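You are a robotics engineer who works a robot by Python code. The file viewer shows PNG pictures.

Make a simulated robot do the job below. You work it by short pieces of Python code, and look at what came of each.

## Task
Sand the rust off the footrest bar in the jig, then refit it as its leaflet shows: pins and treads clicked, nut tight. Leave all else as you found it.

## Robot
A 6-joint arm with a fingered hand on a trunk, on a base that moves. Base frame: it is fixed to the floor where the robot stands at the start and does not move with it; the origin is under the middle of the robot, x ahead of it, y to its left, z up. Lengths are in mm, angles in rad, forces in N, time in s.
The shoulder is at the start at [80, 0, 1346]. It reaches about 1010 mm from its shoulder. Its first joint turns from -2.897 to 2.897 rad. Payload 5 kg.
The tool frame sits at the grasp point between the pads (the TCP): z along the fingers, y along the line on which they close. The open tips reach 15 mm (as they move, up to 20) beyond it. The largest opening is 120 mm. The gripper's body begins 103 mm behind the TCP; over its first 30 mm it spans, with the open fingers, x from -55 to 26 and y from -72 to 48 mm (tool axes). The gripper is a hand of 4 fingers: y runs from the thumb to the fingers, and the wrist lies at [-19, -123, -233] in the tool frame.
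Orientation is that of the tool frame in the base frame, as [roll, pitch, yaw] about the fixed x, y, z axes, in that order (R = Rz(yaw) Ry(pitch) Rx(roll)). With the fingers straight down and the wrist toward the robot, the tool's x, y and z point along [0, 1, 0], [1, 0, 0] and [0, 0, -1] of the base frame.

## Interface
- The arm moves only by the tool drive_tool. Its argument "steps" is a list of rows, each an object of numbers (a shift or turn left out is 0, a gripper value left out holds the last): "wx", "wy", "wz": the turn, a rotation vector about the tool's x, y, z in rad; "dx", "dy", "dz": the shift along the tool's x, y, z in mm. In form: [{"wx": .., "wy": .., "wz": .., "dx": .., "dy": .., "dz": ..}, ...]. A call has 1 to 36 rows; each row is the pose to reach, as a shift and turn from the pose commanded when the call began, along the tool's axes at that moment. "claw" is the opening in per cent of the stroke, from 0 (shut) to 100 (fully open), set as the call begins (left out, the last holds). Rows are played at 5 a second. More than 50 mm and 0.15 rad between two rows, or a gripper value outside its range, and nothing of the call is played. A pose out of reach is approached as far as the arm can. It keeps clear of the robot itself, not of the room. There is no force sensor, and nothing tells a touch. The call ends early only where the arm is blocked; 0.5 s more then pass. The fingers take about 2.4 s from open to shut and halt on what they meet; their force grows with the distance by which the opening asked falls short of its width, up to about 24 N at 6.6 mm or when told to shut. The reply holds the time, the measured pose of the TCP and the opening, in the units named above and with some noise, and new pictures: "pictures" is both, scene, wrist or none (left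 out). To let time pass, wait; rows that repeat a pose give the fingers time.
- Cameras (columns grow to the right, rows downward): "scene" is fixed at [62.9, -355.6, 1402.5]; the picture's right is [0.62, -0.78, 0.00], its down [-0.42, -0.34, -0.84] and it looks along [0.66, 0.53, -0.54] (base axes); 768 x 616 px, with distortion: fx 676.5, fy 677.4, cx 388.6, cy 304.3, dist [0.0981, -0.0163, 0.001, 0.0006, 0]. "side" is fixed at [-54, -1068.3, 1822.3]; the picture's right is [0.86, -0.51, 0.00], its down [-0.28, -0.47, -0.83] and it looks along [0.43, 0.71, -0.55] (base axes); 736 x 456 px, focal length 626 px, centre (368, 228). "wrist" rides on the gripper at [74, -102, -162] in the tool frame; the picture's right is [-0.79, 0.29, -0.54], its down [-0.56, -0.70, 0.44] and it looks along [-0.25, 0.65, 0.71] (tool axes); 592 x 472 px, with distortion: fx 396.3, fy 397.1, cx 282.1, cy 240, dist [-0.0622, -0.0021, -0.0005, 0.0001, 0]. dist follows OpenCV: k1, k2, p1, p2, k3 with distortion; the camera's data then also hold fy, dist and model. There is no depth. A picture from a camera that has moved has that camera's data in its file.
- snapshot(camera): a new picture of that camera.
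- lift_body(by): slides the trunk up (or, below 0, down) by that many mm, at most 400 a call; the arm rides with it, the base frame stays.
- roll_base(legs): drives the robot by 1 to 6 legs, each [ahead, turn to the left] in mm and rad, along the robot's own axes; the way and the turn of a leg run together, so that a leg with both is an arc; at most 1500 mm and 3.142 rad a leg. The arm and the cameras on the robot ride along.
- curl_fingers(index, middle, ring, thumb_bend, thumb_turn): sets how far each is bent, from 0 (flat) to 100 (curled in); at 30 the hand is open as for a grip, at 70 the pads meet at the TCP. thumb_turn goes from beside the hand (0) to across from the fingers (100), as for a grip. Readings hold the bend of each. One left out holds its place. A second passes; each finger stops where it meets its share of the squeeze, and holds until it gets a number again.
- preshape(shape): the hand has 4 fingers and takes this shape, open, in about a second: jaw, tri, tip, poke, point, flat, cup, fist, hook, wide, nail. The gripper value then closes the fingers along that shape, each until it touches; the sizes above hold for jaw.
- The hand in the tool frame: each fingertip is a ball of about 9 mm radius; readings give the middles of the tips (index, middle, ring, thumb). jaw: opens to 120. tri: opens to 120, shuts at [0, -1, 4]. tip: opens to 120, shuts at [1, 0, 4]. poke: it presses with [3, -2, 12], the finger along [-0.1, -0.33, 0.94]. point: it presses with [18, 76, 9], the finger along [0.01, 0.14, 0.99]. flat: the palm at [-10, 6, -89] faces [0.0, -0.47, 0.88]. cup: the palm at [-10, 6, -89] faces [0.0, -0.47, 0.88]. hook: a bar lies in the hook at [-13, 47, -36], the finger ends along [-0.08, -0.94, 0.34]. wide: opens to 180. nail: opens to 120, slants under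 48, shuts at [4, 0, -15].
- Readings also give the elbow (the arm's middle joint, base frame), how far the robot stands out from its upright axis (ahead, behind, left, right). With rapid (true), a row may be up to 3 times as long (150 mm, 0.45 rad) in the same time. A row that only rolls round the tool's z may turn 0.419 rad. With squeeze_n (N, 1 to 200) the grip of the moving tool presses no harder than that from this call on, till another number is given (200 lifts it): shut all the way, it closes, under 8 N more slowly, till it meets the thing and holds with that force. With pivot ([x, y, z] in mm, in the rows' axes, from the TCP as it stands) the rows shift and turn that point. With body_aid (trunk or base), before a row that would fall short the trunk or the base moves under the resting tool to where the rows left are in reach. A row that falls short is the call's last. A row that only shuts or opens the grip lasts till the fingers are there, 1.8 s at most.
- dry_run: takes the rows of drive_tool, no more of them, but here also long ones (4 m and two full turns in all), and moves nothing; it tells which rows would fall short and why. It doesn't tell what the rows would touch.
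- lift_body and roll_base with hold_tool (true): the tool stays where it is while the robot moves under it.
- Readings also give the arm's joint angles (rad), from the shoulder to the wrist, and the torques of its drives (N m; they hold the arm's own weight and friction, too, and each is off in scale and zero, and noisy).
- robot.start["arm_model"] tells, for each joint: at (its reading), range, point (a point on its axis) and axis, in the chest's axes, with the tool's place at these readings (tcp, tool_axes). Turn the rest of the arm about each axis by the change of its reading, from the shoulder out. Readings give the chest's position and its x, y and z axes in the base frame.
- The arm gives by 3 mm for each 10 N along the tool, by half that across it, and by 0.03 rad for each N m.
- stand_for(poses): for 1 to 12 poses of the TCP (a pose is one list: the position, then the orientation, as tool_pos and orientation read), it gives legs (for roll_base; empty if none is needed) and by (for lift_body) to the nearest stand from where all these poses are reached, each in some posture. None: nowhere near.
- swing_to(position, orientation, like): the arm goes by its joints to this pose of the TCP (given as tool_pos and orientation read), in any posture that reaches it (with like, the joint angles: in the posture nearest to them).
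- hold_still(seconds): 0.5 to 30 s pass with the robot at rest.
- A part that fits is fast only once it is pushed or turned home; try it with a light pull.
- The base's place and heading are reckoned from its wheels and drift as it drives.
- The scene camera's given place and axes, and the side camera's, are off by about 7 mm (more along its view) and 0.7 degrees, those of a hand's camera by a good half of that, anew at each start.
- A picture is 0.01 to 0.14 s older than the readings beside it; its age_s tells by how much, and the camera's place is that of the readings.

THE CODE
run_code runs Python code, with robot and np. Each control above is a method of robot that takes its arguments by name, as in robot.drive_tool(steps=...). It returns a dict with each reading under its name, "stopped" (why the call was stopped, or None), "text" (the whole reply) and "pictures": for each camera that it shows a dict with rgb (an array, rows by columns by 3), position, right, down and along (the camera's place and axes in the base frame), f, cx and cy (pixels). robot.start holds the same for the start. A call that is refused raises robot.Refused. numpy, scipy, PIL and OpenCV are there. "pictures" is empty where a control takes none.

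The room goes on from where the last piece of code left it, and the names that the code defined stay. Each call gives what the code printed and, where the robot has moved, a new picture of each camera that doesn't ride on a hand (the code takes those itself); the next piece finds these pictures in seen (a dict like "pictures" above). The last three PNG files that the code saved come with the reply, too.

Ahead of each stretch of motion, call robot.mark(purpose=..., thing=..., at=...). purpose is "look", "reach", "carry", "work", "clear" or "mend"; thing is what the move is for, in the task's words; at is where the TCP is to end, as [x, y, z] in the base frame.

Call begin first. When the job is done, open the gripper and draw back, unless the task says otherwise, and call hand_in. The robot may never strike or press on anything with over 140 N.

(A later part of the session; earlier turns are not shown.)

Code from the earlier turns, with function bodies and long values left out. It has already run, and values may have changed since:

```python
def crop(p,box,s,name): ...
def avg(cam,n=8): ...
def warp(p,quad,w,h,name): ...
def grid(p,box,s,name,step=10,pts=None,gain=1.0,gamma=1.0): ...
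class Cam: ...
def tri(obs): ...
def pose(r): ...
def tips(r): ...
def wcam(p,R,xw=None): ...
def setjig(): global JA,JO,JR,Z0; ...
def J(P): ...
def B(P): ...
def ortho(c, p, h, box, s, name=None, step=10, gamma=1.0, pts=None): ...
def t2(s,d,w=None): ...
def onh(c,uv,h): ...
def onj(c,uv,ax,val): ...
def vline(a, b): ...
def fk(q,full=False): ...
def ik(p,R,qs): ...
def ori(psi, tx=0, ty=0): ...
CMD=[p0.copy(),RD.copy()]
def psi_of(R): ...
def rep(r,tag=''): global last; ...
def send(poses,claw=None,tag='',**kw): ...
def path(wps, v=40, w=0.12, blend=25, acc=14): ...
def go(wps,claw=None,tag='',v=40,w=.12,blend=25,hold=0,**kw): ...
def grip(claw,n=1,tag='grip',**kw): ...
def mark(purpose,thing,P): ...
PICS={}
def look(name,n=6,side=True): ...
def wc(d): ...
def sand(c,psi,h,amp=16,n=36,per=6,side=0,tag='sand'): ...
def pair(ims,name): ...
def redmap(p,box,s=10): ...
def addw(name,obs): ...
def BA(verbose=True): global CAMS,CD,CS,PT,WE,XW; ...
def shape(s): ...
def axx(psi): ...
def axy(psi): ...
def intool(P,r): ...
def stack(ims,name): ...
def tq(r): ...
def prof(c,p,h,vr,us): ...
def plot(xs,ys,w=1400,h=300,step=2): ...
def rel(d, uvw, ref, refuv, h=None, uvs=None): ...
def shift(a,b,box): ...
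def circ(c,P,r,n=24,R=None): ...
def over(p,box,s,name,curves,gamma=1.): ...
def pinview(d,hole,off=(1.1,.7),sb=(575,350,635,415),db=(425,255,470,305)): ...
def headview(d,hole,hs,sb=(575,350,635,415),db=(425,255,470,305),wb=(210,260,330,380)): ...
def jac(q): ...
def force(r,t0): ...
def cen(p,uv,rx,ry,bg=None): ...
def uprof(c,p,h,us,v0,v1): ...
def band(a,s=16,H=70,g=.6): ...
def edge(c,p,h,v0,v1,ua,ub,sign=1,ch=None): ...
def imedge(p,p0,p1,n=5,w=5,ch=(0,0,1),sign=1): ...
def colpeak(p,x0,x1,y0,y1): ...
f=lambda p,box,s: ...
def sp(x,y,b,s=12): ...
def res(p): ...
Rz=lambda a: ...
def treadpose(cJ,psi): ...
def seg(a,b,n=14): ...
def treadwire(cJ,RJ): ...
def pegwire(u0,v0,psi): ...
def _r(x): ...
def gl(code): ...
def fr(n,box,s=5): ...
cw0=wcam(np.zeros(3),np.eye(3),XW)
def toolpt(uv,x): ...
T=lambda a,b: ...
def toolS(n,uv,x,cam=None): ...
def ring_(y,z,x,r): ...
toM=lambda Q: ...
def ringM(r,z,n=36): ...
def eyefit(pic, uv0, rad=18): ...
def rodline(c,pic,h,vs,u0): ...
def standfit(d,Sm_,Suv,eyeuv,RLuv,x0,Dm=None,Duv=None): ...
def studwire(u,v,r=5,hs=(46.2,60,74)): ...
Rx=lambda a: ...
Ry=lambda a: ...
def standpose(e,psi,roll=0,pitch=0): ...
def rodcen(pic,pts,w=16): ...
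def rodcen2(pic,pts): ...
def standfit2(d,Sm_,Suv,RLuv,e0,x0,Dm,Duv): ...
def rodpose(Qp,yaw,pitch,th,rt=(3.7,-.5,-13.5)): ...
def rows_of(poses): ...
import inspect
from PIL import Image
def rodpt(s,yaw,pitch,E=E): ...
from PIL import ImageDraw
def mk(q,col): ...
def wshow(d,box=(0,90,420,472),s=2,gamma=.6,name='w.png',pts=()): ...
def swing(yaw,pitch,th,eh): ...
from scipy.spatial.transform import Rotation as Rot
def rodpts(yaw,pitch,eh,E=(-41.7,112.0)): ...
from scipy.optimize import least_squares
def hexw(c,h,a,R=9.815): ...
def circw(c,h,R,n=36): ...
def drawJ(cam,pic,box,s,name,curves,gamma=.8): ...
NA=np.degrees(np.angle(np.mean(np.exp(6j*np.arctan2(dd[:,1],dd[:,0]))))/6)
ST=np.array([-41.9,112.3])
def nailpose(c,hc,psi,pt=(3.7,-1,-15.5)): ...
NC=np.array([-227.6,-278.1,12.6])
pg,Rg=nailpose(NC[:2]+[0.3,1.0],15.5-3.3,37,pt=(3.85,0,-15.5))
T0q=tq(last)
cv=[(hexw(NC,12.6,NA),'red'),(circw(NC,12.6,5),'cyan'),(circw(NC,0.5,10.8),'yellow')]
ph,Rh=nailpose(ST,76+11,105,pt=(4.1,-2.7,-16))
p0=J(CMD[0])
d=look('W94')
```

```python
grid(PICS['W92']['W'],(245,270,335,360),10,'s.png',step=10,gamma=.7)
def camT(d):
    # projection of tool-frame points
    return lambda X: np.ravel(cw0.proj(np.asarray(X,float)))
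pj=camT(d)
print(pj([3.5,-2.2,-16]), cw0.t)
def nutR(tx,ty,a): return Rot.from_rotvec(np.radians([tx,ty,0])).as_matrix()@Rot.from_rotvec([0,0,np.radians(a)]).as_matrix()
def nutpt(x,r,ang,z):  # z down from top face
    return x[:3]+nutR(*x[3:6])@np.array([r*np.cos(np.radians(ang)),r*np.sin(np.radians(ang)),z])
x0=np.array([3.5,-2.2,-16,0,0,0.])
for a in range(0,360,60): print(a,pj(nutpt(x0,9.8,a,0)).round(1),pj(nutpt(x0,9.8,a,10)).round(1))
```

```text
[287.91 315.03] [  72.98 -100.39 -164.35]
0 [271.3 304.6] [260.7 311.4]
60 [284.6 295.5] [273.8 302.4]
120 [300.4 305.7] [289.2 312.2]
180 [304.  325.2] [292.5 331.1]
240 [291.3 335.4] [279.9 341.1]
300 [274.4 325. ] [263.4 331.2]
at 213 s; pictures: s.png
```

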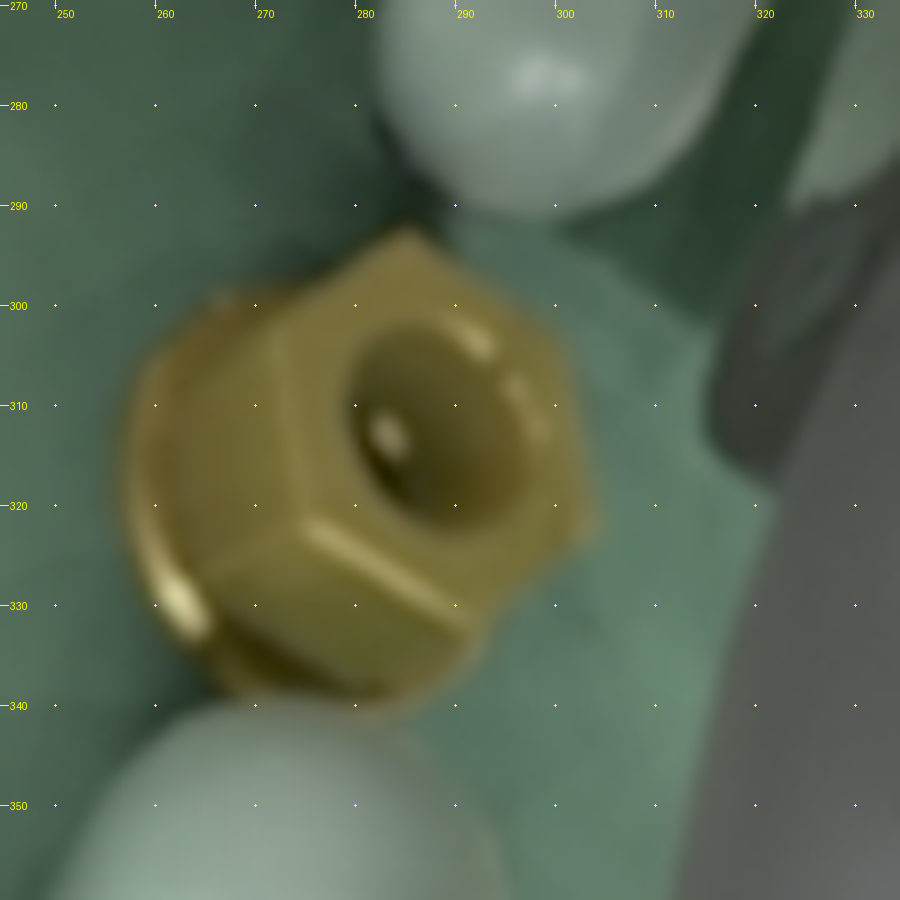

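```python
def px(z,o,s=10): return np.array(z,float)/s+np.array(o)-.5
ob92=dict(top={0:(272,328),60:(408,228),120:(565,345),180:(602,530),240:(475,628),300:(308,523)},bot={300:(200,585)},fl=[(118,460),(150,350),(220,293),(145,590),(200,655),(380,718),(450,690)],o=(245,270))
ob94=dict(top={0:(315,337),60:(436,255),120:(598,362),180:(637,530),240:(530,632),300:(352,545)},bot={0:(200,425),300:(240,620)},fl=[(146,490),(160,410),(205,350),(270,310),(165,580),(205,645)],o=(240,270))
from scipy.spatial import ConvexHull
def sildist(P,q):
    H=ConvexHull(P); return np.max(H.equations[:,:2]@q+H.equations[:,2])
def nres(x,dm,ob):
    hh,rf,H=dm; out=[]
    for a,z in ob['top'].items(): out+=list(pj(nutpt(x,9.85,a,0))-px(z,ob['o']))
    for a,z in ob['bot'].items(): out+=list(.6*(pj(nutpt(x,9.85,a,hh))-px(z,ob['o'])))
    P=np.array([pj(nutpt(x,rf,a,zz)) for a in range(0,360,8) for zz in (H-2,H)])
    for z in ob['fl']: out.append(sildist(P,px(z,ob['o'])))
    return out
p92,R92=pose(PICS['W92']['r'])
def allres(y):
    xa=np.r_[y[0:3],0,0,y[3]]; xb=y[4:10]; dm=y[10:13]
    return np.r_[nres(xa,dm,ob92),nres(xb,dm,ob94),(J(p92+R92@xa[:3])[2]-(0.4+dm[2]))/.5,(xb[1]+2.3)/.4]
s_=least_squares(allres,np.r_[3.5,0,-15,0,x0,10,11,12])
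print(s_.x.round(2),np.std(s_.fun)); 
cov=np.linalg.inv(s_.jac.T@s_.jac)*.4**2; print(np.sqrt(np.diag(cov)).round(2))
xb=s_.x[4:10]; dm=s_.x[10:13]
print('bottom centre',nutpt(xb,0,0,dm[2]).round(2))
def drawT(pic,box,s,name,curves,gamma=.7):
    im=Image.fromarray(pic['rgb'].astype('uint8')).crop(box).resize((int((box[2]-box[0])*s),int((box[3]-box[1])*s)),Image.BICUBIC)
    a=np.asarray(im).astype(float); a=255*(a/255)**gamma; im=Image.fromarray(a.astype('uint8'))
    dr=ImageDraw.Draw(im)
    for cv,col in curves:
        q=np.array([pj(x) for x in cv]); q=(q+.5-np.array(box[:2]))*s
        dr.line([tuple(x) for x in q],fill=col,width=1)
    im.save(name); return im
def nutwire(x,dm):
    hh,rf,H=dm
    return [([nutpt(x,9.85,a,0) for a in range(0,361,60)],'red'),([nutpt(x,9.85,a,hh) for a in range(0,361,60)],'magenta'),([nutpt(x,rf,a,H) for a in range(0,361,10)],'yellow'),([nutpt(x,5.2,a,0) for a in range(0,361,10)],'cyan'),([nutpt(x,5.2,a,H) for a in range(0,361,10)],'blue')]
drawT(PICS['W94']['W'],(240,270,330,360),10,'w.png',nutwire(xb,dm))
drawT(PICS['W92']['W'],(245,270,335,360),10,'s.png',nutwire(np.r_[s_.x[0:3],0,0,s_.x[3]],dm))
```

```text
[  2.94   0.29 -14.52   0.27   4.36  -2.24 -16.88   5.93  -0.08  -0.96   9.9   11.36  11.53] 0.3877230496321119
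[0.13 0.18 0.27 0.49 0.14 0.16 0.27 0.83 0.76 0.55 0.31 0.1  0.2 ]
bottom centre [ 4.34 -3.43 -5.41]
at 213 s; pictures: w.png, s.png
```

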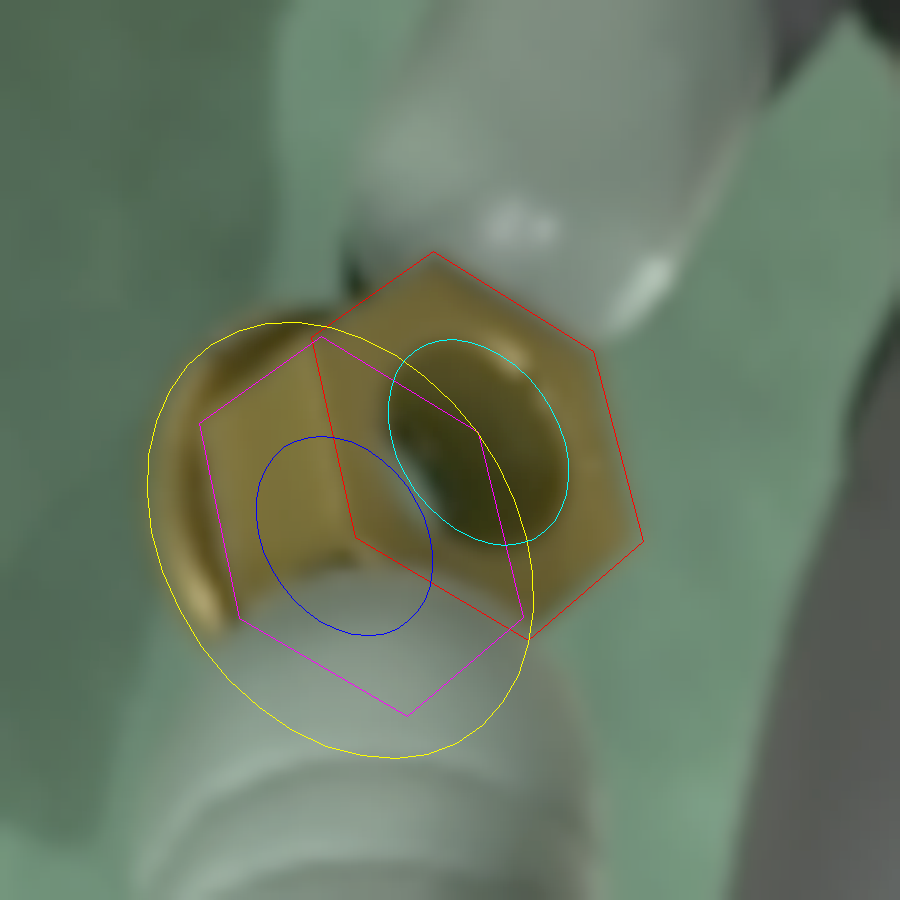

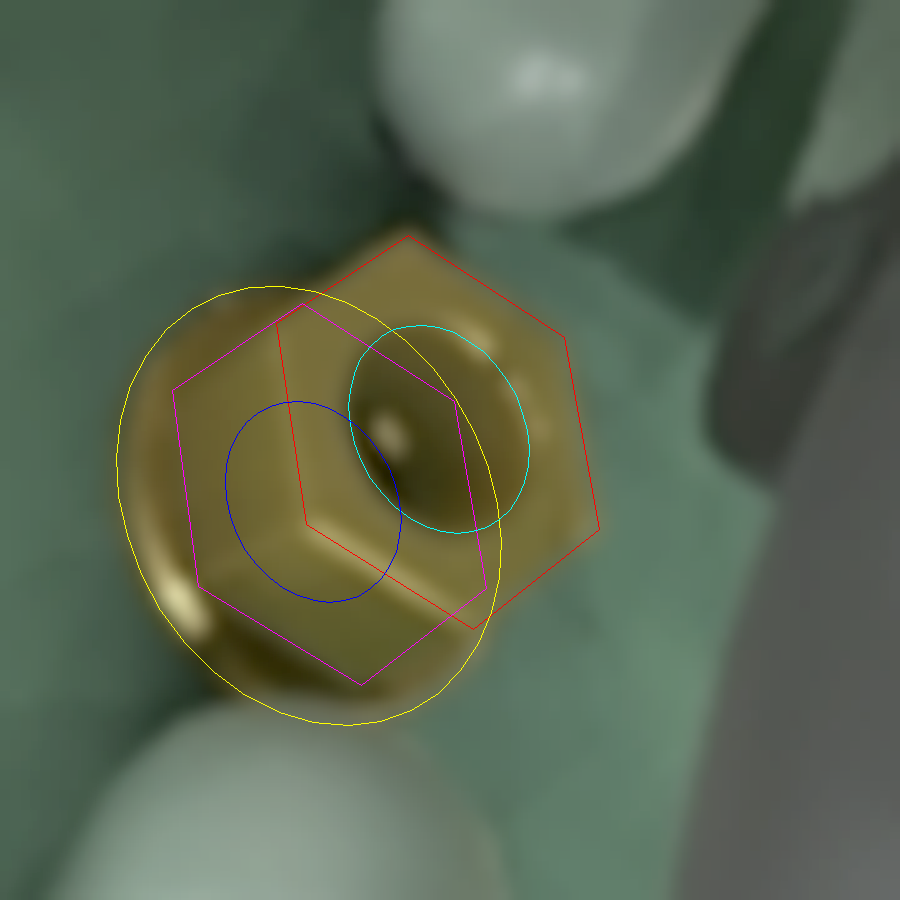

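```python
for n,uv,cam,lab in [('W92',(365.8,352.5),CD,'MCP'),('W92',(365.5,340),CD,'meta'),('W84',(387,372),CS,'MCP'),('W84',(407,383),CS,'IP'),('W84',(459,332),CS,'iPIP'),('W84',(455,367),CS,'rPIP'),('W84',(430,376),CS,'rDIP'),('W89',(421,353),CS,'MCP'),('W89',(435,356),CS,'IP'),('W89',(481,318),CS,'rPIP'),('W89',(461.5,336),CS,'rDIP')]:
    xs={'MCP':(0,-8),'meta':(0,-8),'IP':(-7,),'iPIP':(-4,),'rPIP':(-43,),'rDIP':(-42,)}[lab]
    print(n,lab,[np.round(toolS(n,uv,x,cam),1) for x in xs])
grid(PICS['W89']['S'],(380,270,500,380),8,'s.png',step=10,gamma=.7)
grid(PICS['W84']['D'],(330,220,410,280),12,'d.png',step=10,gamma=.7)
```

```text
W92 MCP [array([-51.9, -65.1]), array([-65. , -80.3])]
W92 meta [array([ -53.2, -102.5]), array([ -66.2, -117. ])]
W84 MCP [array([-57.3, -53.9]), array([-53.9, -62.4])]
W84 IP [array([-48.1, -20.5])]
W84 iPIP [array([ 54.1, -42.1])]
W84 rPIP [array([ 26.6, -33.8])]
W84 rDIP [array([ -5.8, -45.8])]
W89 MCP [array([-50.7, -42.1]), array([-51.1, -53.7])]
W89 IP [array([-43.3, -21.8])]
W89 rPIP [array([ 27.6, -37.9])]
W89 rDIP [array([ -5.8, -50.6])]
at 213 s; pictures: s.png, d.png
```

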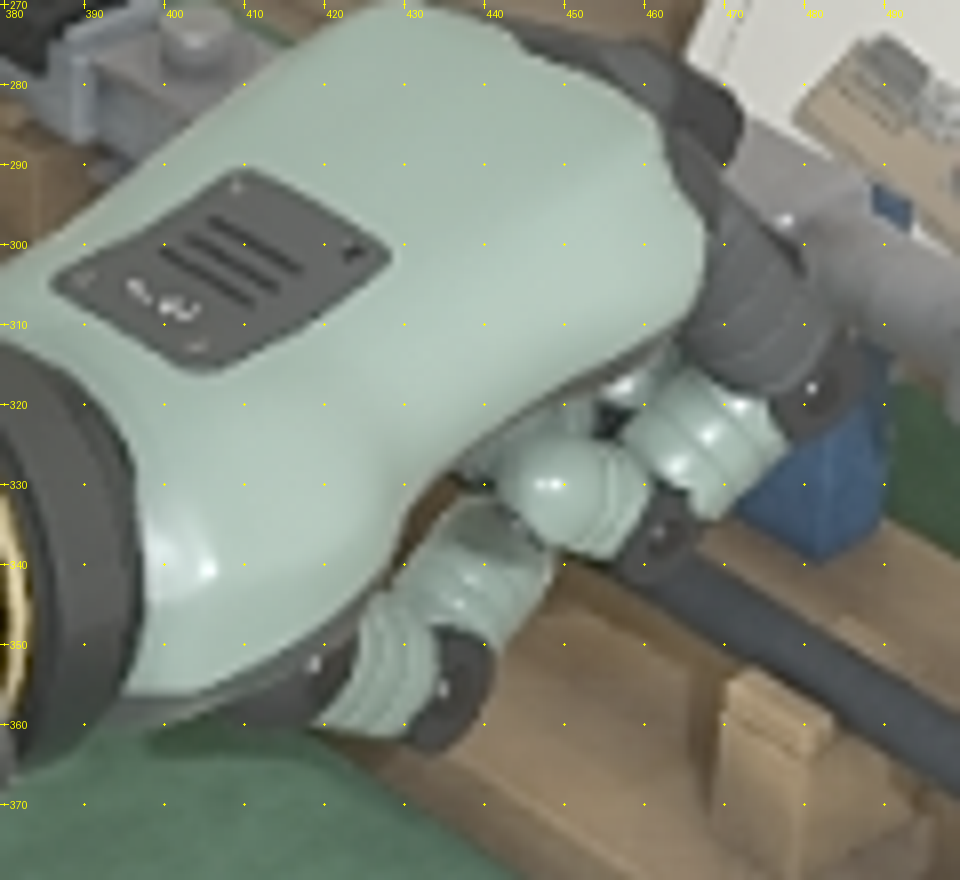

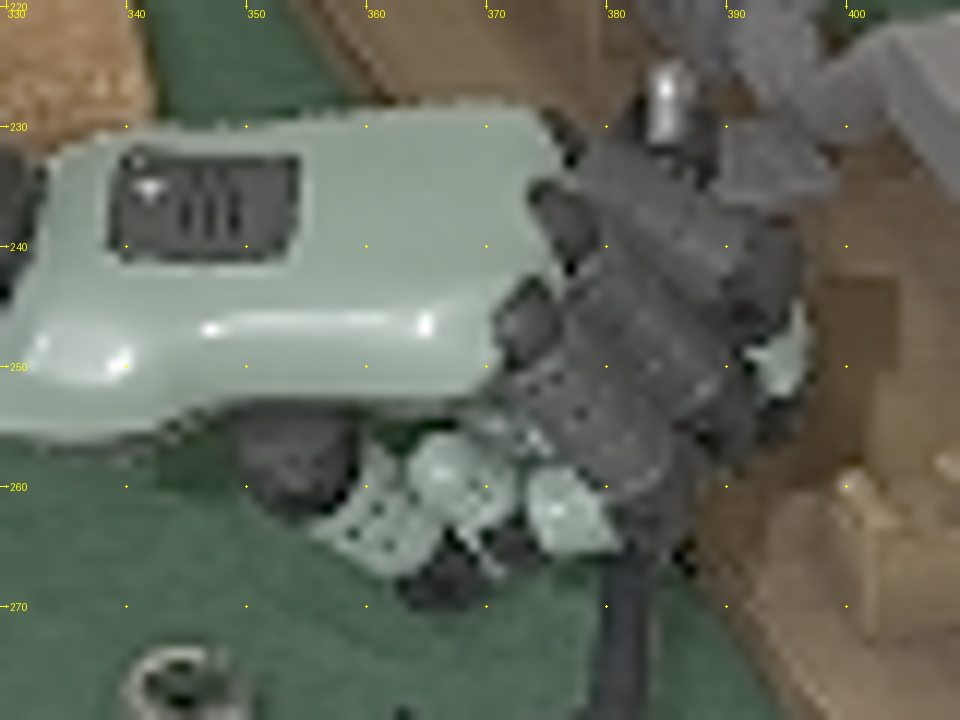

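```python
c88=wc(PICS['W88'])
for z in [(465,142),(430,137),(390,137),(340,145),(280,158),(235,158),(150,122),(110,95),(65,72)]:
    print(z,np.round(onj(c88,np.array(z)/2+[0,90]-.5,0,1.5),1))
grid(PICS['W94']['S'],(385,265,485,345),9,'s.png',step=10,gamma=.7)
```

```text
(465, 142) [ 1.5 63.3 96.6]
(430, 137) [ 1.5 71.4 92.3]
(390, 137) [ 1.5 79.8 86.2]
(340, 145) [ 1.5 89.  76.9]
(280, 158) [ 1.5 99.6 65.3]
(235, 158) [  1.5 108.8  58.7]
(150, 122) [  1.5 130.6  54.2]
(110, 95) [  1.5 142.   54.2]
(65, 72) [  1.5 153.7  52.7]
at 213 s; pictures: s.png
```

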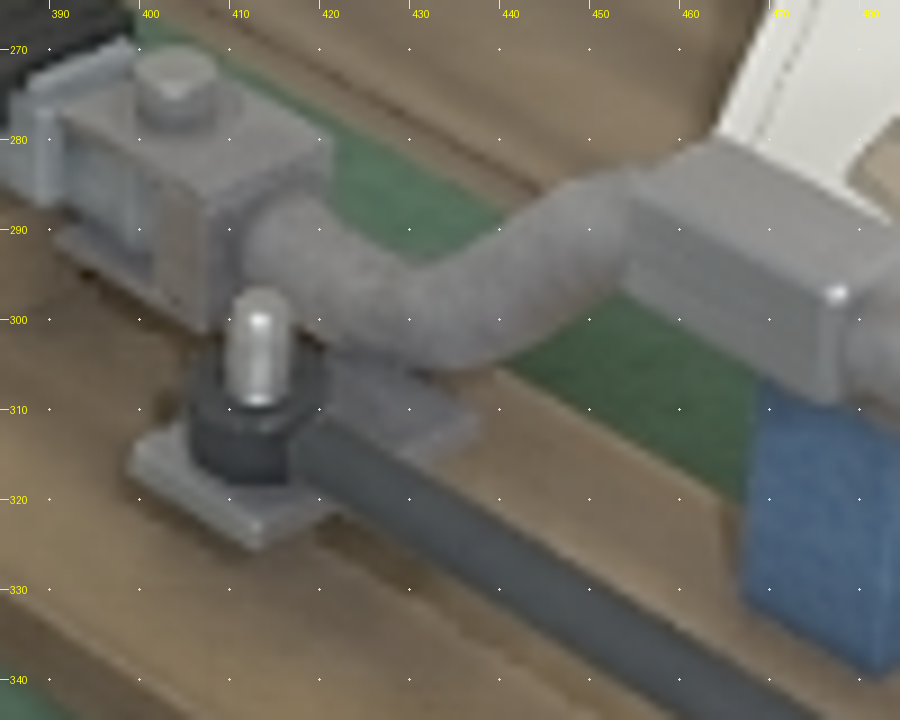

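```python
TUBE=np.array([(1.5,-20,97.5),(1.5,60,97.5),(1.5,71.4,92.3),(1.5,79.8,86),(1.5,89,76.9),(1.5,99.6,65.3),(1.5,108.8,58.7),(1.5,120,55),(1.5,130,54.2),(1.5,156,54)])
BOXES={'padL':((-11,16,86),(13,62,109)),'padR':((-11,-65,86),(13,-22,109)),'clevis':((-15,154,40),(16,193,66.8)),'pin':((-8,170,66),(9,187,75)),'tread':((-17,195,40),(18,268,68)),'board':((-74,-330,0),(39,330,17.5)),'plate':((-58,96,40),(5,128,46.2)),'postL':((-15,25,17),(25,50,86)),'cradle':((-56,-36,17),(-28,-18,52.5))}
def segd(P,a,b):
    t=np.clip(((P-a)@(b-a))/((b-a)@(b-a)),0,1); return np.linalg.norm(P-a-np.outer(t,b-a),axis=1)
def envd(P):
    D={'tube':np.min([segd(P,TUBE[i],TUBE[i+1]) for i in range(len(TUBE)-1)],0)-10,'rod':segd(P,np.array([-42,100,52.7]),np.array([-42,-65,52.7]))-6,'foot':segd(P,np.array([-42,-68,52.7]),np.array([-85,-80,52.7]))-8}
    for k,(lo,hi) in BOXES.items():
        q=np.maximum(np.array(lo)-P,P-np.array(hi)); D[k]=np.linalg.norm(np.maximum(q,0),axis=1)+np.minimum(q.max(1),0)
    return D
def chain(js,n=5):
    out=[]
    for (a,ra,na),(b,rb,nb) in zip(js[:-1],js[1:]):
        for t in np.linspace(0,1,n): out.append((np.array(a)*(1-t)+np.array(b)*t,ra*(1-t)+rb*t,na if t<.5 else nb))
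    return out
def handnail(yi,yt):
    return chain([((2.5,yt,-16),9.5,'ttip'),((2,yt-22,-20),11.5,'tIP'),((0,-52,-56),13.5,'tMCP'),((0,-45,-110),17,'tbase')])+chain([((4.5,yi,-14.5),9,'itip'),((5,yi+18,-20),10,'iDIP'),((6,42+.45*yi,-42),11,'iPIP'),((10,25,-85),12,'iMCP')])+chain([((-12,-3,-45),10,'mDIP'),((-12,31,-36),10.5,'mPIP'),((-12,25,-85),12,'mMCP')])+chain([((-33,-6,-48),10,'rDIP'),((-33,28,-36),10.5,'rPIP'),((-35,22,-85),12,'rMCP')])
def clear(pR,H):
    p,R=pR; P=np.array([J(p+R@h[0]) for h in H]); rr=np.array([h[1] for h in H]); best=(1e9,)
    for k,dv in envd(P).items():
        i=np.argmin(dv-rr)
        if dv[i]-rr[i]<best[0]: best=(round(float(dv[i]-rr[i]),1),k,H[i][2])
    return best
NB=nutpt(xb,0,0,dm[2])
def nutpose(c,hb,psi,lean=5.9,nb=None):
    R=ori(psi)@Rot.from_rotvec([-np.radians(lean),0,0]).as_matrix()
    return (B(np.array([c[0],c[1],hb]))-R@(NB if nb is None else nb),R)
p,R=nutpose(ST,76,100); print('nut axis',(R@nutR(*xb[3:6])[:,2]).round(3))
for hb in (75,67,59.3):
  print('hb',hb)
  for psi in (-60,-45,-30,-20,-10,0,10,30,60,90,100,110,120,130):
    print('  ',psi,clear(nutpose(ST,hb,psi),handnail(14.7,-19.5)),clear(nutpose(ST,hb,psi),handnail(22,-24)))
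ps=[nutpose(ST,120,60)]+[nutpose(ST,76,a) for a in (90,100,104,108,112,116,120)]
print(robot.dry_run(steps=rows_of(ps))['text'])
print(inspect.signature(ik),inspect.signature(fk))
```

```text
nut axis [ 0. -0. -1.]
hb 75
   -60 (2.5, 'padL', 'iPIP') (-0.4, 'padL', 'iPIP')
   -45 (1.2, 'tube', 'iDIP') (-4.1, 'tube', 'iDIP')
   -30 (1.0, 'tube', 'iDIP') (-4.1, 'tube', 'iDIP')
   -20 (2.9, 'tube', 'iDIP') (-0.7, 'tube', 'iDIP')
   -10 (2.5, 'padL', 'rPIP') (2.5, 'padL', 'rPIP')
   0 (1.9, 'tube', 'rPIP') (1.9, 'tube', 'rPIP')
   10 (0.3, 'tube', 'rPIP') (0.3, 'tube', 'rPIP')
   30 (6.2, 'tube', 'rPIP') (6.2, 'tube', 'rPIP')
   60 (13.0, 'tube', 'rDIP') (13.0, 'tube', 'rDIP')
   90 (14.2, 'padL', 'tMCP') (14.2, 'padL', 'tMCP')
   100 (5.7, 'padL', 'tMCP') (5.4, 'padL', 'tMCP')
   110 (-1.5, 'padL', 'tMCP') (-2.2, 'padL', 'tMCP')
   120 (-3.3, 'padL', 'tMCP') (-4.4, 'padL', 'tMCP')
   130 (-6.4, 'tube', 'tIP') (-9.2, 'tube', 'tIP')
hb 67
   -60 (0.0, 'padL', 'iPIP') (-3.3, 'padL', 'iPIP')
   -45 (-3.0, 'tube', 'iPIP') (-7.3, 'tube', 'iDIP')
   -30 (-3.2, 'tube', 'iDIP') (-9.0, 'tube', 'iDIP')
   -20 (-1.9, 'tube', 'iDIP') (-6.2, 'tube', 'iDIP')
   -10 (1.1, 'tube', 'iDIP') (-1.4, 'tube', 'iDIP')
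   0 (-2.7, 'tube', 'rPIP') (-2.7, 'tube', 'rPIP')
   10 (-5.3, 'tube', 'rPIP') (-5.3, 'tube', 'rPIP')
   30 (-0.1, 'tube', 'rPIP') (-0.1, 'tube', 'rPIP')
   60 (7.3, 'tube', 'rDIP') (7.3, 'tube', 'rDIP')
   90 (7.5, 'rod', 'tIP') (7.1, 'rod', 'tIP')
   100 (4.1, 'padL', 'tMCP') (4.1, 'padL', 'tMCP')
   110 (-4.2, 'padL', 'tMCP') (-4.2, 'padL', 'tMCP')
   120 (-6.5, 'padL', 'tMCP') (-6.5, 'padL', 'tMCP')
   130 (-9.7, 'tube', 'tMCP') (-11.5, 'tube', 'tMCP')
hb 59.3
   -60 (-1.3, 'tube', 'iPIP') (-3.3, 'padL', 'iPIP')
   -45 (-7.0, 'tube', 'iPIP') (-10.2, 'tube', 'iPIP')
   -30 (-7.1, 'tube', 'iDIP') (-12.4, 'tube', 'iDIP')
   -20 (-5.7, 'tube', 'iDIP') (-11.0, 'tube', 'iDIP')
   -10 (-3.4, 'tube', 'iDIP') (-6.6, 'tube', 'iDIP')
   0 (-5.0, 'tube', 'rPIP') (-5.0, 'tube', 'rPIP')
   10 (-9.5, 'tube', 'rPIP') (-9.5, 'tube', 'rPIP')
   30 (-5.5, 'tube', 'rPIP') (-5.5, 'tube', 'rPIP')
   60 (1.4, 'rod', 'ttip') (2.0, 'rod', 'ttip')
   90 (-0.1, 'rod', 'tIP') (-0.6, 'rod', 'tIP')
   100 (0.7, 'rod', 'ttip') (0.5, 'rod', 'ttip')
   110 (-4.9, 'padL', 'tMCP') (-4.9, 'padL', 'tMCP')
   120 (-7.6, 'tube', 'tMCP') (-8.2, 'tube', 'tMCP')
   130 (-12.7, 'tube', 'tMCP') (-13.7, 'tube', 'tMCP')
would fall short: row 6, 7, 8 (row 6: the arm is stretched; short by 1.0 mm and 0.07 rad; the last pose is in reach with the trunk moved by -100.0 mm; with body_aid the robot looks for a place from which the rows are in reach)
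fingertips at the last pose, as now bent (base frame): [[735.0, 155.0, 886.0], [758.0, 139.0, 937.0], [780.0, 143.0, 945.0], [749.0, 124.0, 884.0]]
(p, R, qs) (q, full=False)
at 213 s; pictures: scene, side
```

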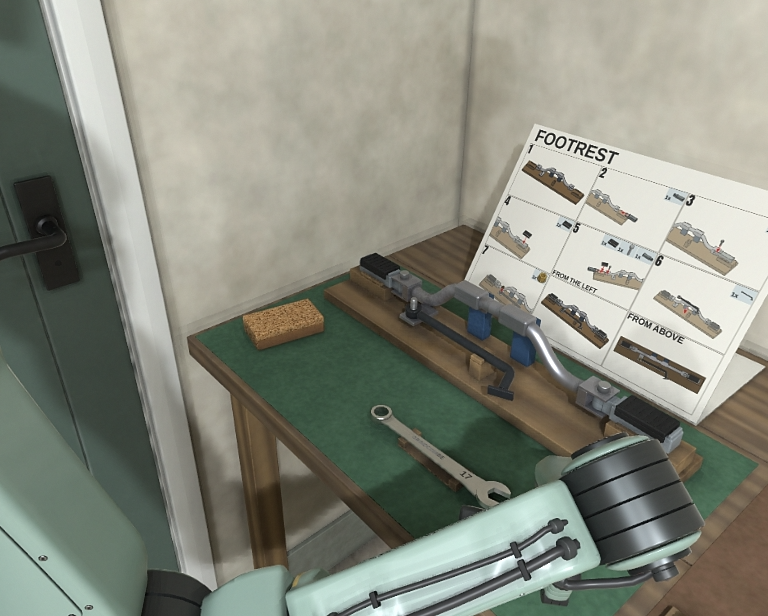

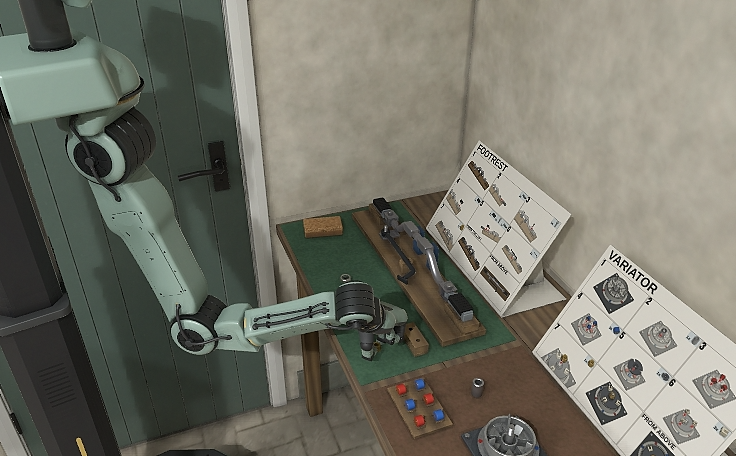

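```python
ph,Rh=nutpose(ST+[0.5,0.9],100,100)
Rm=nutpose(ST,100,68,3)[1]
r=go([(np.array([-175,-150,92.]),Rm),(J(ph)+[-22,-22,8],Rh),(J(ph),Rh,12)],tag='carry nut',v=40,squeeze_n=7)
print(last['gripper_width'], last['fingertips'])
d=look('W95')
def studcv(c,top=75.5): return [(circw(c,top,3.5),'red'),(circw(c,top-1.5,5),'cyan'),(circw(c,59.3,5),'cyan'),(circw(c,59.3,12),'yellow'),(circw(c,46.2,12),'yellow')]
def nutJ(r,x):
    p,R=pose(r); return [([J(p+R@q) for q in cv_],col) for cv_,col in nutwire(x,dm)]
cv=studcv(ST)+nutJ(d['r'],xb)
drawJ(wc(d),d['W'],(180,270,330,400),6,'w.png',cv,gamma=.6)
drawJ(CS,d['S'],(380,260,460,340),11,'s.png',cv,gamma=.6)
drawJ(CD,d['D'],(360,200,410,250),16,'d.png',cv,gamma=.6)
```

```text
carry nut t 216.7 J [-38.46 116.84  95.21] psi 100.2 err [-0.65 -1.02  0.24] rot(mrad) [-1.6  2.3 -2.7] w 13.7 stop None
13.7 [[4.9, 14.7, -14.0], [-10.5, -3.3, -69.6], [-32.7, -4.4, -76.4], [1.8, -19.1, -15.6]]
at 217 s; pictures: scene, side, w.png, s.png, d.png
```

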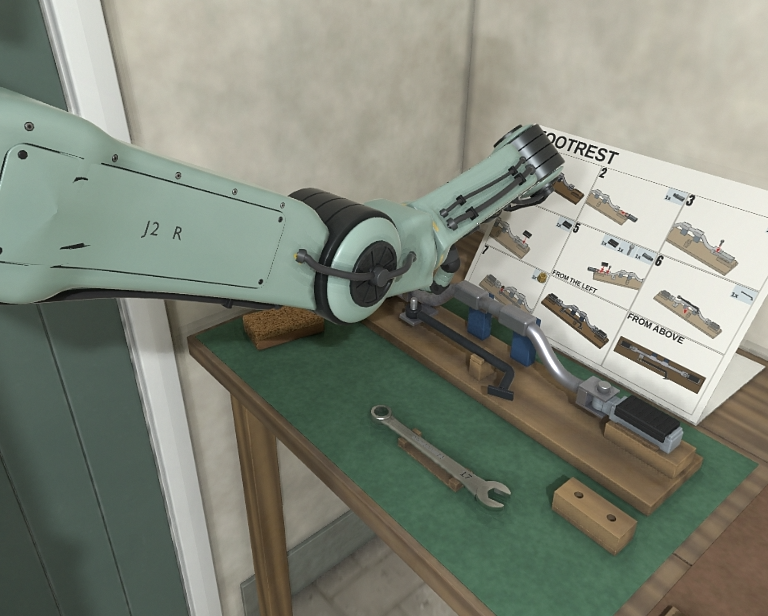

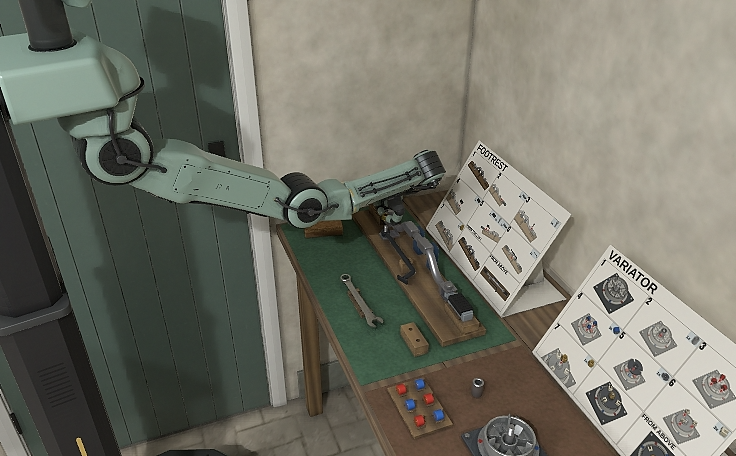

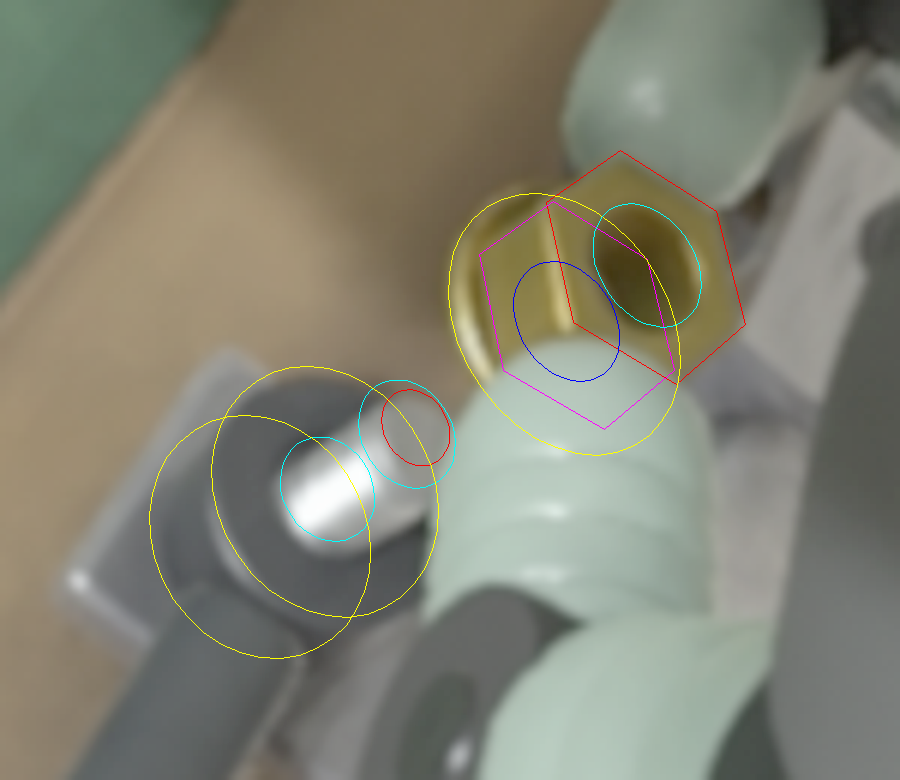

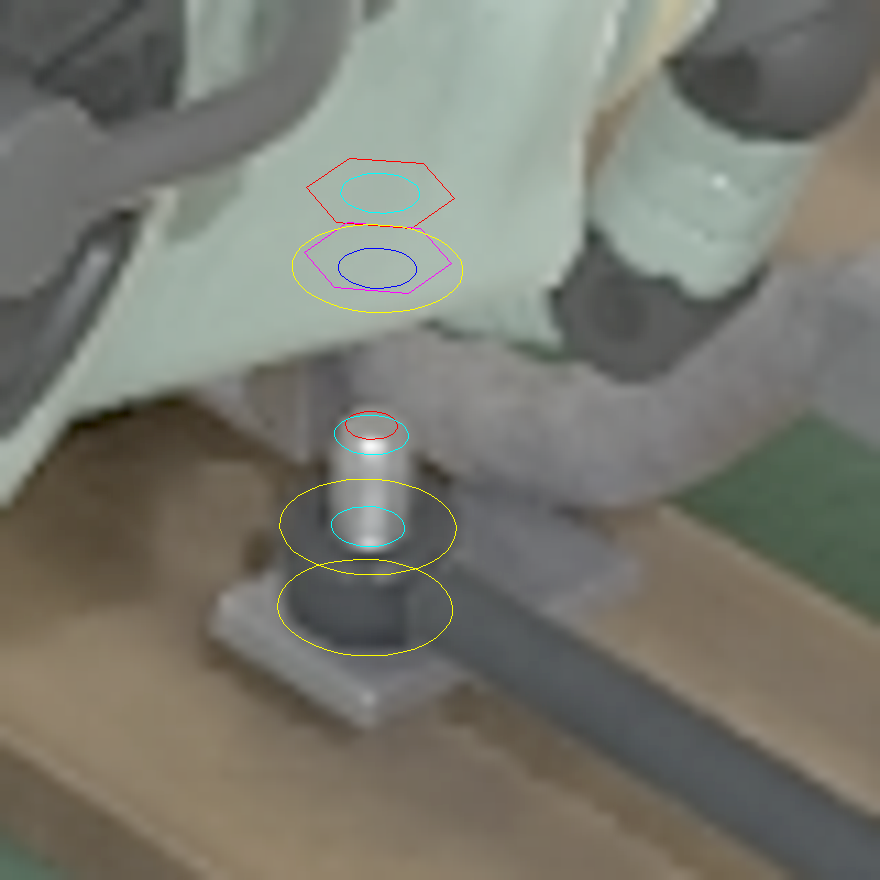

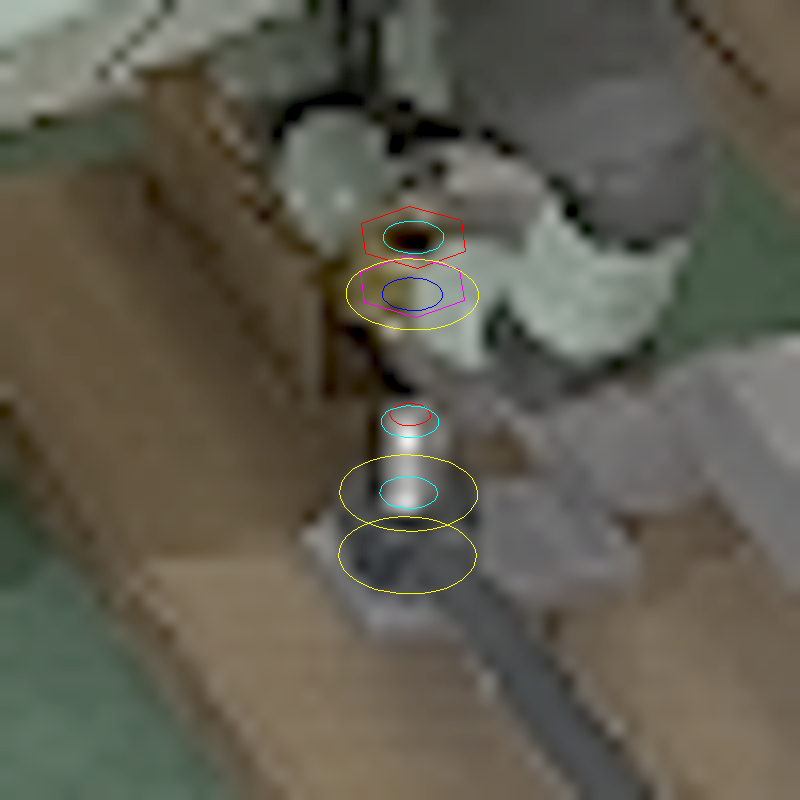

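```python
grid(d['W'],(205,315,270,380),14,'w.png',step=5,gamma=.8)
c=wc(d); p,R=pose(d['r'])
print('nut bottom',J(p+R@NB).round(2), 'cam',J(c.t).round(0))
for h in (74.5,75.5,76.5): print(h,onh(c,(248.3,342.3),h).round(2))
print(shift(PICS['W94']['W'],d['W'],(278,300,300,326)))
```

```text
nut bottom [-42.02 112.16 100.24] cam [-89. -11. 248.]
74.5 [-41.45 112.03  74.5 ]
75.5 [-41.73 111.32  75.5 ]
76.5 [-42.   110.62  76.5 ]
(array([-0.75,  0.12]), 0.6309027671813965)
at 217 s; pictures: w.png
```

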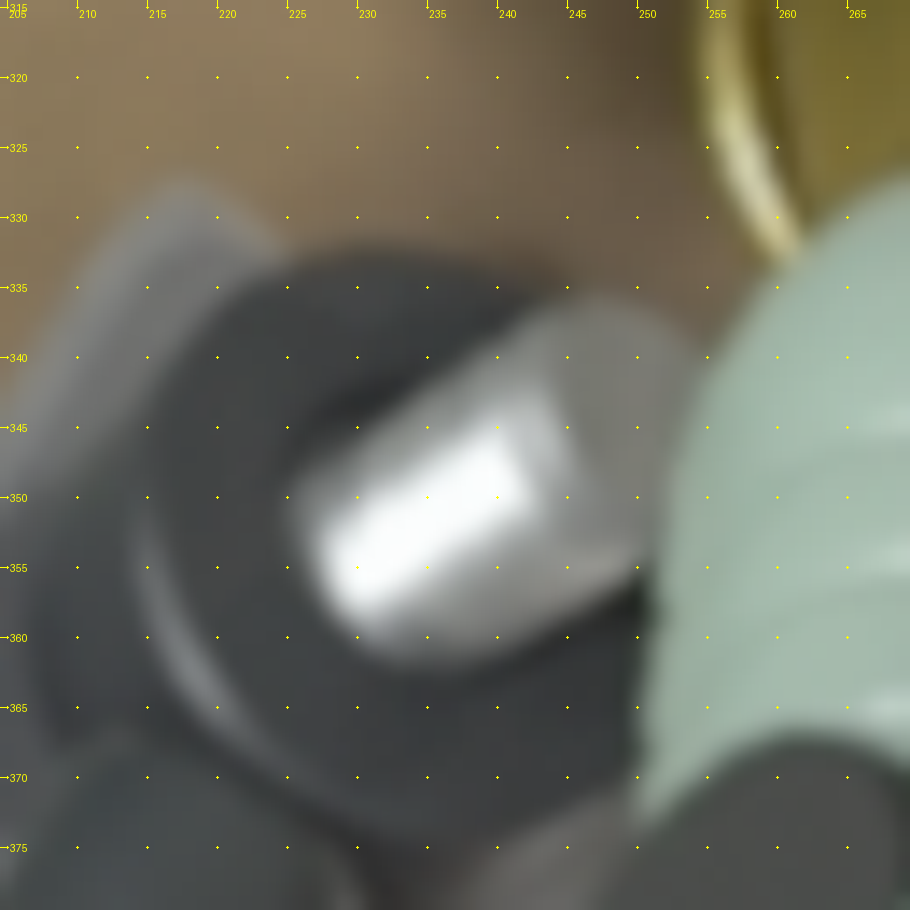

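```python
def gray(pic): return pic['rgb'].astype(float).mean(2)
from scipy.ndimage import map_coordinates
def studplane(cam,pic,hs=(63,71),c=ST,w=8.5,show=False):
    # lateral offset of the stud across the view (mm) from the two edges
    dv=np.array([c[0],c[1]])-J(cam.t)[:2]; dv/=np.linalg.norm(dv); n=np.array([-dv[1],dv[0]])
    ts=np.arange(-w,w+.01,.1); G=gray(pic); prof=np.zeros(len(ts))
    for h in np.linspace(hs[0],hs[1],9):
        q=np.array([np.ravel(cam.proj(B(np.array([*(np.array(c)+t*n),h])))) for t in ts])
        prof+=map_coordinates(G,[q[:,1],q[:,0]],order=3)
    g=np.gradient(prof/9)
    def pk(sel,s):
        i=np.argmax(s*g*sel); return ts[i]
    a=pk((ts<-2.8),1); b=pk((ts>2.8),-1)
    return n,(a+b)/2,b-a
for n_,hs in (('W95',(64,70)),('W89',(61,65)),('W88',(61,64)),('W87',(61,64)),('W86',(61,64)),('W85',(62,65))):
    n,o,wd=studplane(wc(PICS[n_]),PICS[n_]['W'],hs); print(n_,n.round(2),round(o,2),round(wd,2))
for n_ in ('W94','W92','W95'):
    n,o,wd=studplane(CS,PICS[n_]['S'],(61,66)); print('S',n_,n.round(2),round(o,2),round(wd,2))
    n,o,wd=studplane(CD,PICS[n_]['D'],(61,66)); print('D',n_,n.round(2),round(o,2),round(wd,2))
for h in (74.5,75.5,76.5): print(h,onh(c,(250,343.5),h).round(2))
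for n_,uv in (('W88',np.array([205,98])/2+[0,90]-.5),('W87',np.array([207,106])/2+[0,90]-.5)):
    print(J(tri([(wc(PICS[n_]),uv),(c,(250,343.5))])).round(2))
```

```text
W95 [-0.93  0.36] -1.6 10.2
W89 [-0.19  0.98] -0.85 9.9
W88 [-0.23  0.97] 0.05 9.7
W87 [-0.22  0.98] -0.4 9.6
W86 [-0.02  1.  ] -0.5 9.6
W85 [0.19 0.98] 1.1 9.6
S W94 [-0.71  0.7 ] -0.1 10.4
D W94 [-0.92  0.4 ] 0.2 6.0
S W92 [-0.71  0.7 ] -0.1 10.4
D W92 [-0.92  0.4 ] 0.2 6.0
S W95 [-0.71  0.7 ] -0.15 10.3
D W95 [-0.92  0.4 ] 0.25 6.1
74.5 [-40.3  112.13  74.5 ]
75.5 [-40.59 111.42  75.5 ]
76.5 [-40.87 110.71  76.5 ]
[-39.91 113.03  73.07]
[-39.97 112.61  73.24]
at 217 s; pictures: none, as the robot has not moved
```

```python
SC=ST+[0.5,0.9]+np.array([1.45,-0.1])   # commanded axis
p1,R1=nutpose(SC,90,100); p2,R2=nutpose(SC,78,100)
r=go([(J(p1),R1,8),(J(p2),R2,6)],tag='down')
T0q=tq(last)
d=look('W96'); c=wc(d); p,R=pose(d['r'])
print('nut bottom',J(p+R@NB).round(2))
SW=np.array([-40.4,112.1])
cv=studcv(SW,74.5)+nutJ(d['r'],xb)
drawJ(c,d['W'],(215,280,325,380),8,'w.png',cv,gamma=.6)
drawJ(CS,d['S'],(390,275,440,325),17,'s.png',studcv(ST)+nutJ(d['r'],xb),gamma=.6)
drawJ(CD,d['D'],(370,210,402,245),24,'d.png',studcv(ST)+nutJ(d['r'],xb),gamma=.6)
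```

```text
down t 217.9 J [-36.63 116.24  72.61] psi 100.1 err [-0.27 -1.53 -0.36] rot(mrad) [ 0.4 -0.8 -2. ] w 13.7 stop None
nut bottom [-40.22 111.57  77.63]
at 218 s; pictures: scene, side, w.png, s.png, d.png
```

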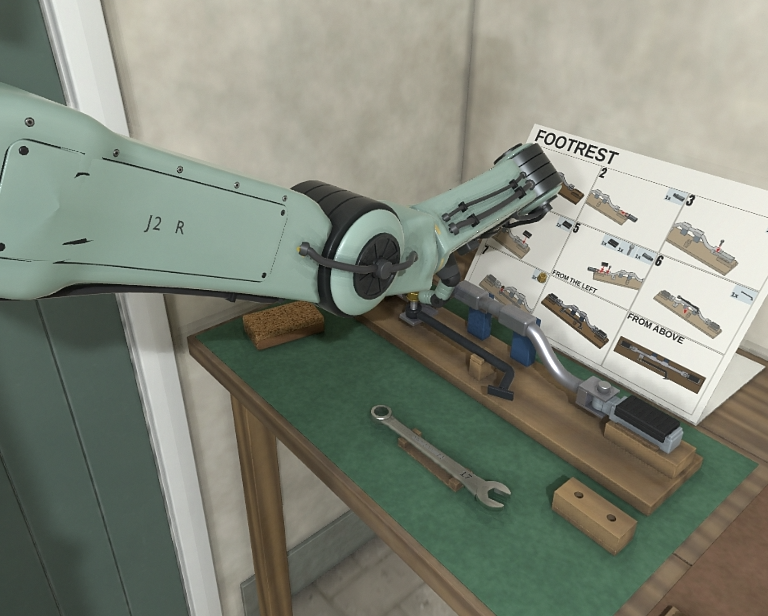

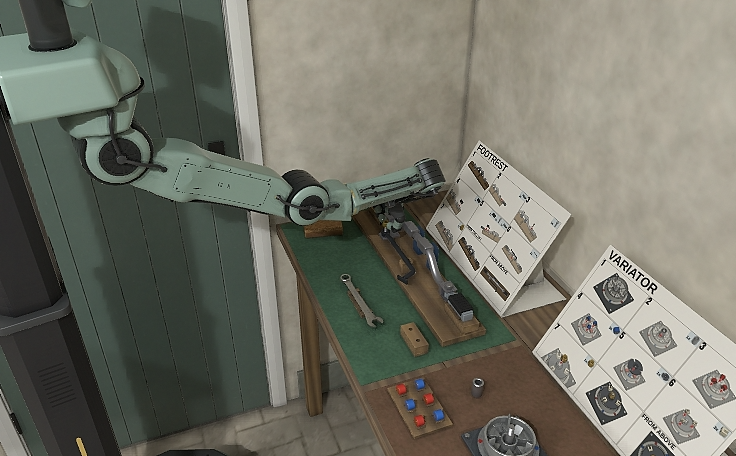

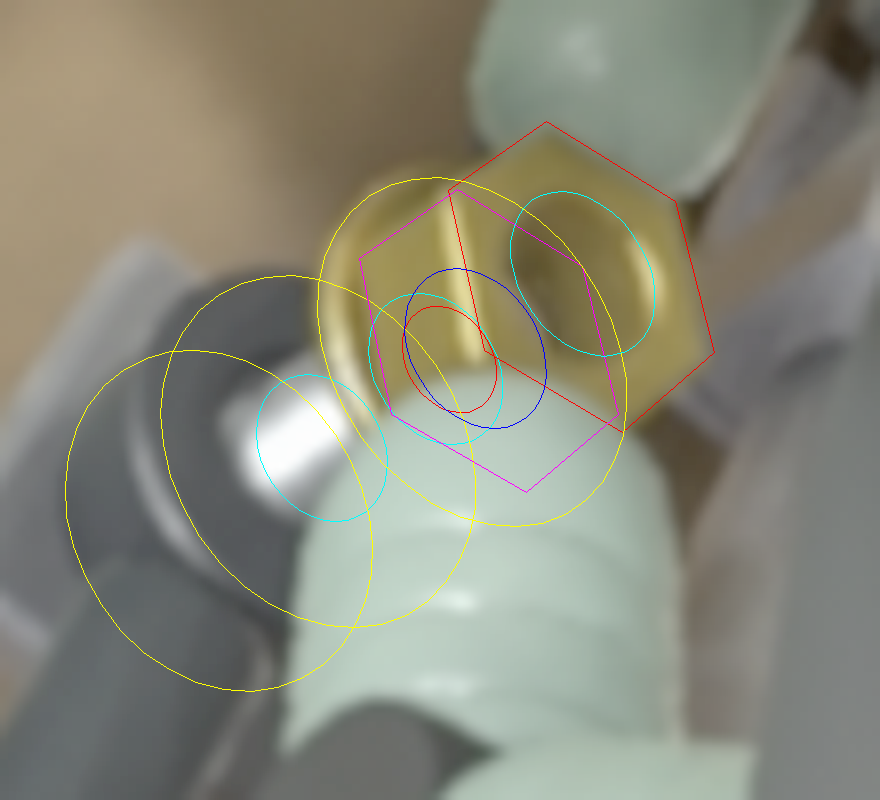

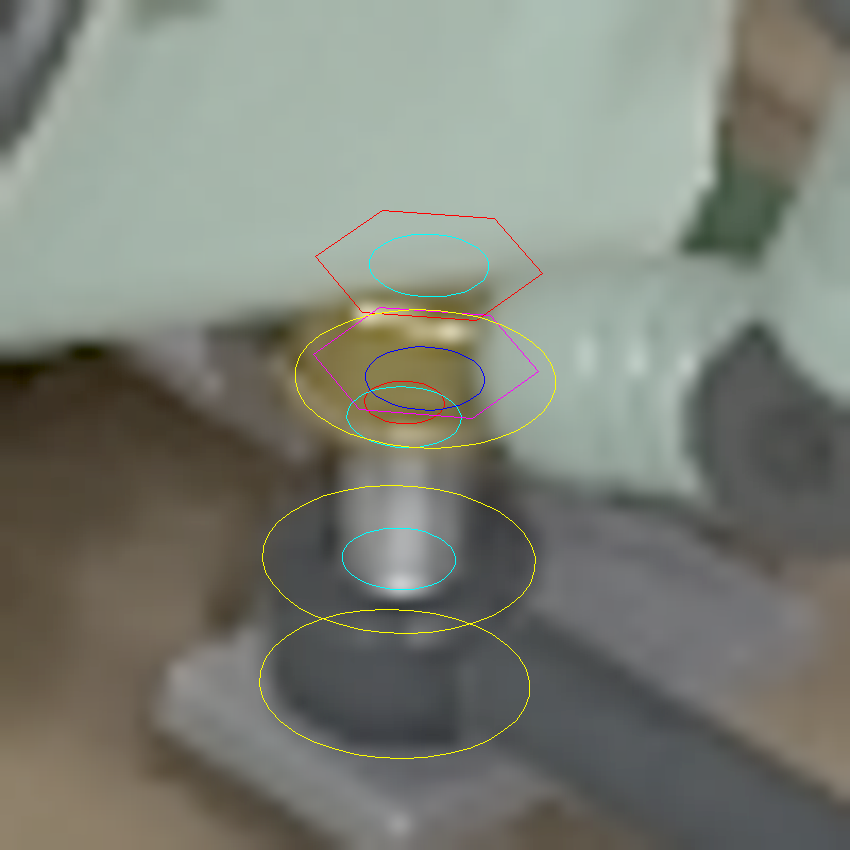

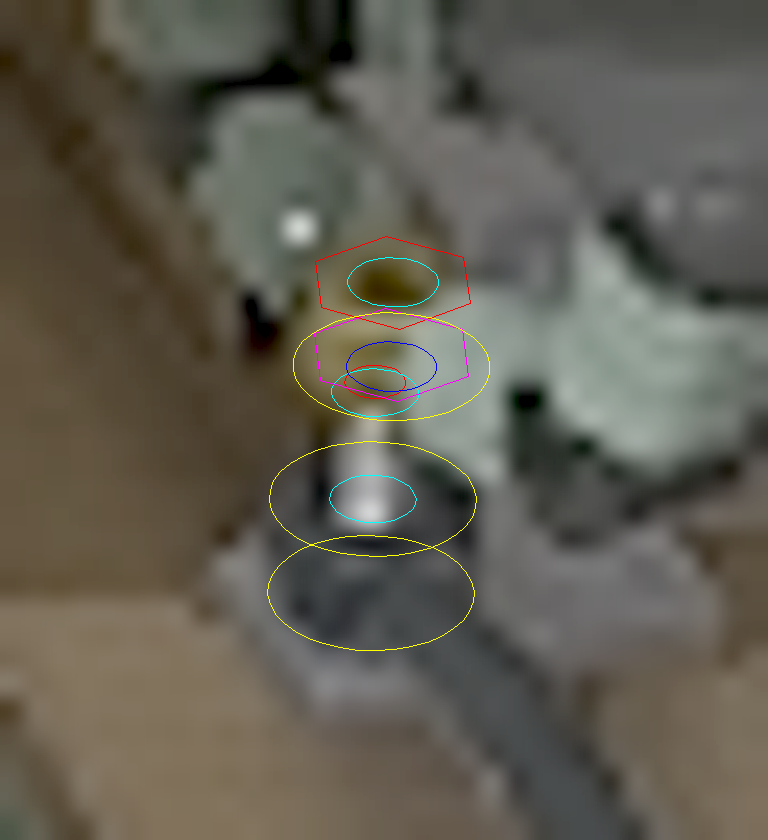

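```python
SC=SC+np.array([-0.7,0.4])
ps_=[nutpose(SC,h,100) for h in (77,75.5,74,73,72.2)]
r=send(ps_,None,'set')
print(last['gripper_width'], last['fingertips'], force(last,T0q))
def nutview(name):
    d=look(name); c=wc(d); p,R=pose(d['r'])
    print('nut bottom by hand',J(p+R@NB).round(2))
    cv=studcv(SW,74.5)[2:]+nutJ(d['r'],xb)
    drawJ(c,d['W'],(215,280,325,380),8,'w.png',cv,gamma=.6)
    drawJ(CS,d['S'],(390,275,440,325),17,'s.png',studcv(ST)[2:],gamma=.6)
    drawJ(CD,d['D'],(370,210,402,245),24,'d.png',studcv(ST)[2:],gamma=.6)
    return d
d=nutview('W97')
```

```text
set t 219.1 J [-37.22 116.75  67.01] psi 100.1 err [-0.16 -1.42 -0.16] rot(mrad) [ 0.4 -0.8 -2. ] w 13.8 stop None
13.8 [[4.9, 14.7, -14.0], [-10.5, -3.3, -69.6], [-32.7, -4.4, -76.4], [2.4, -19.5, -15.9]] [ 0.1  1.  -0.4]
nut bottom by hand [-40.81 112.08  72.03]
at 219 s; pictures: scene, side, w.png, s.png, d.png
```

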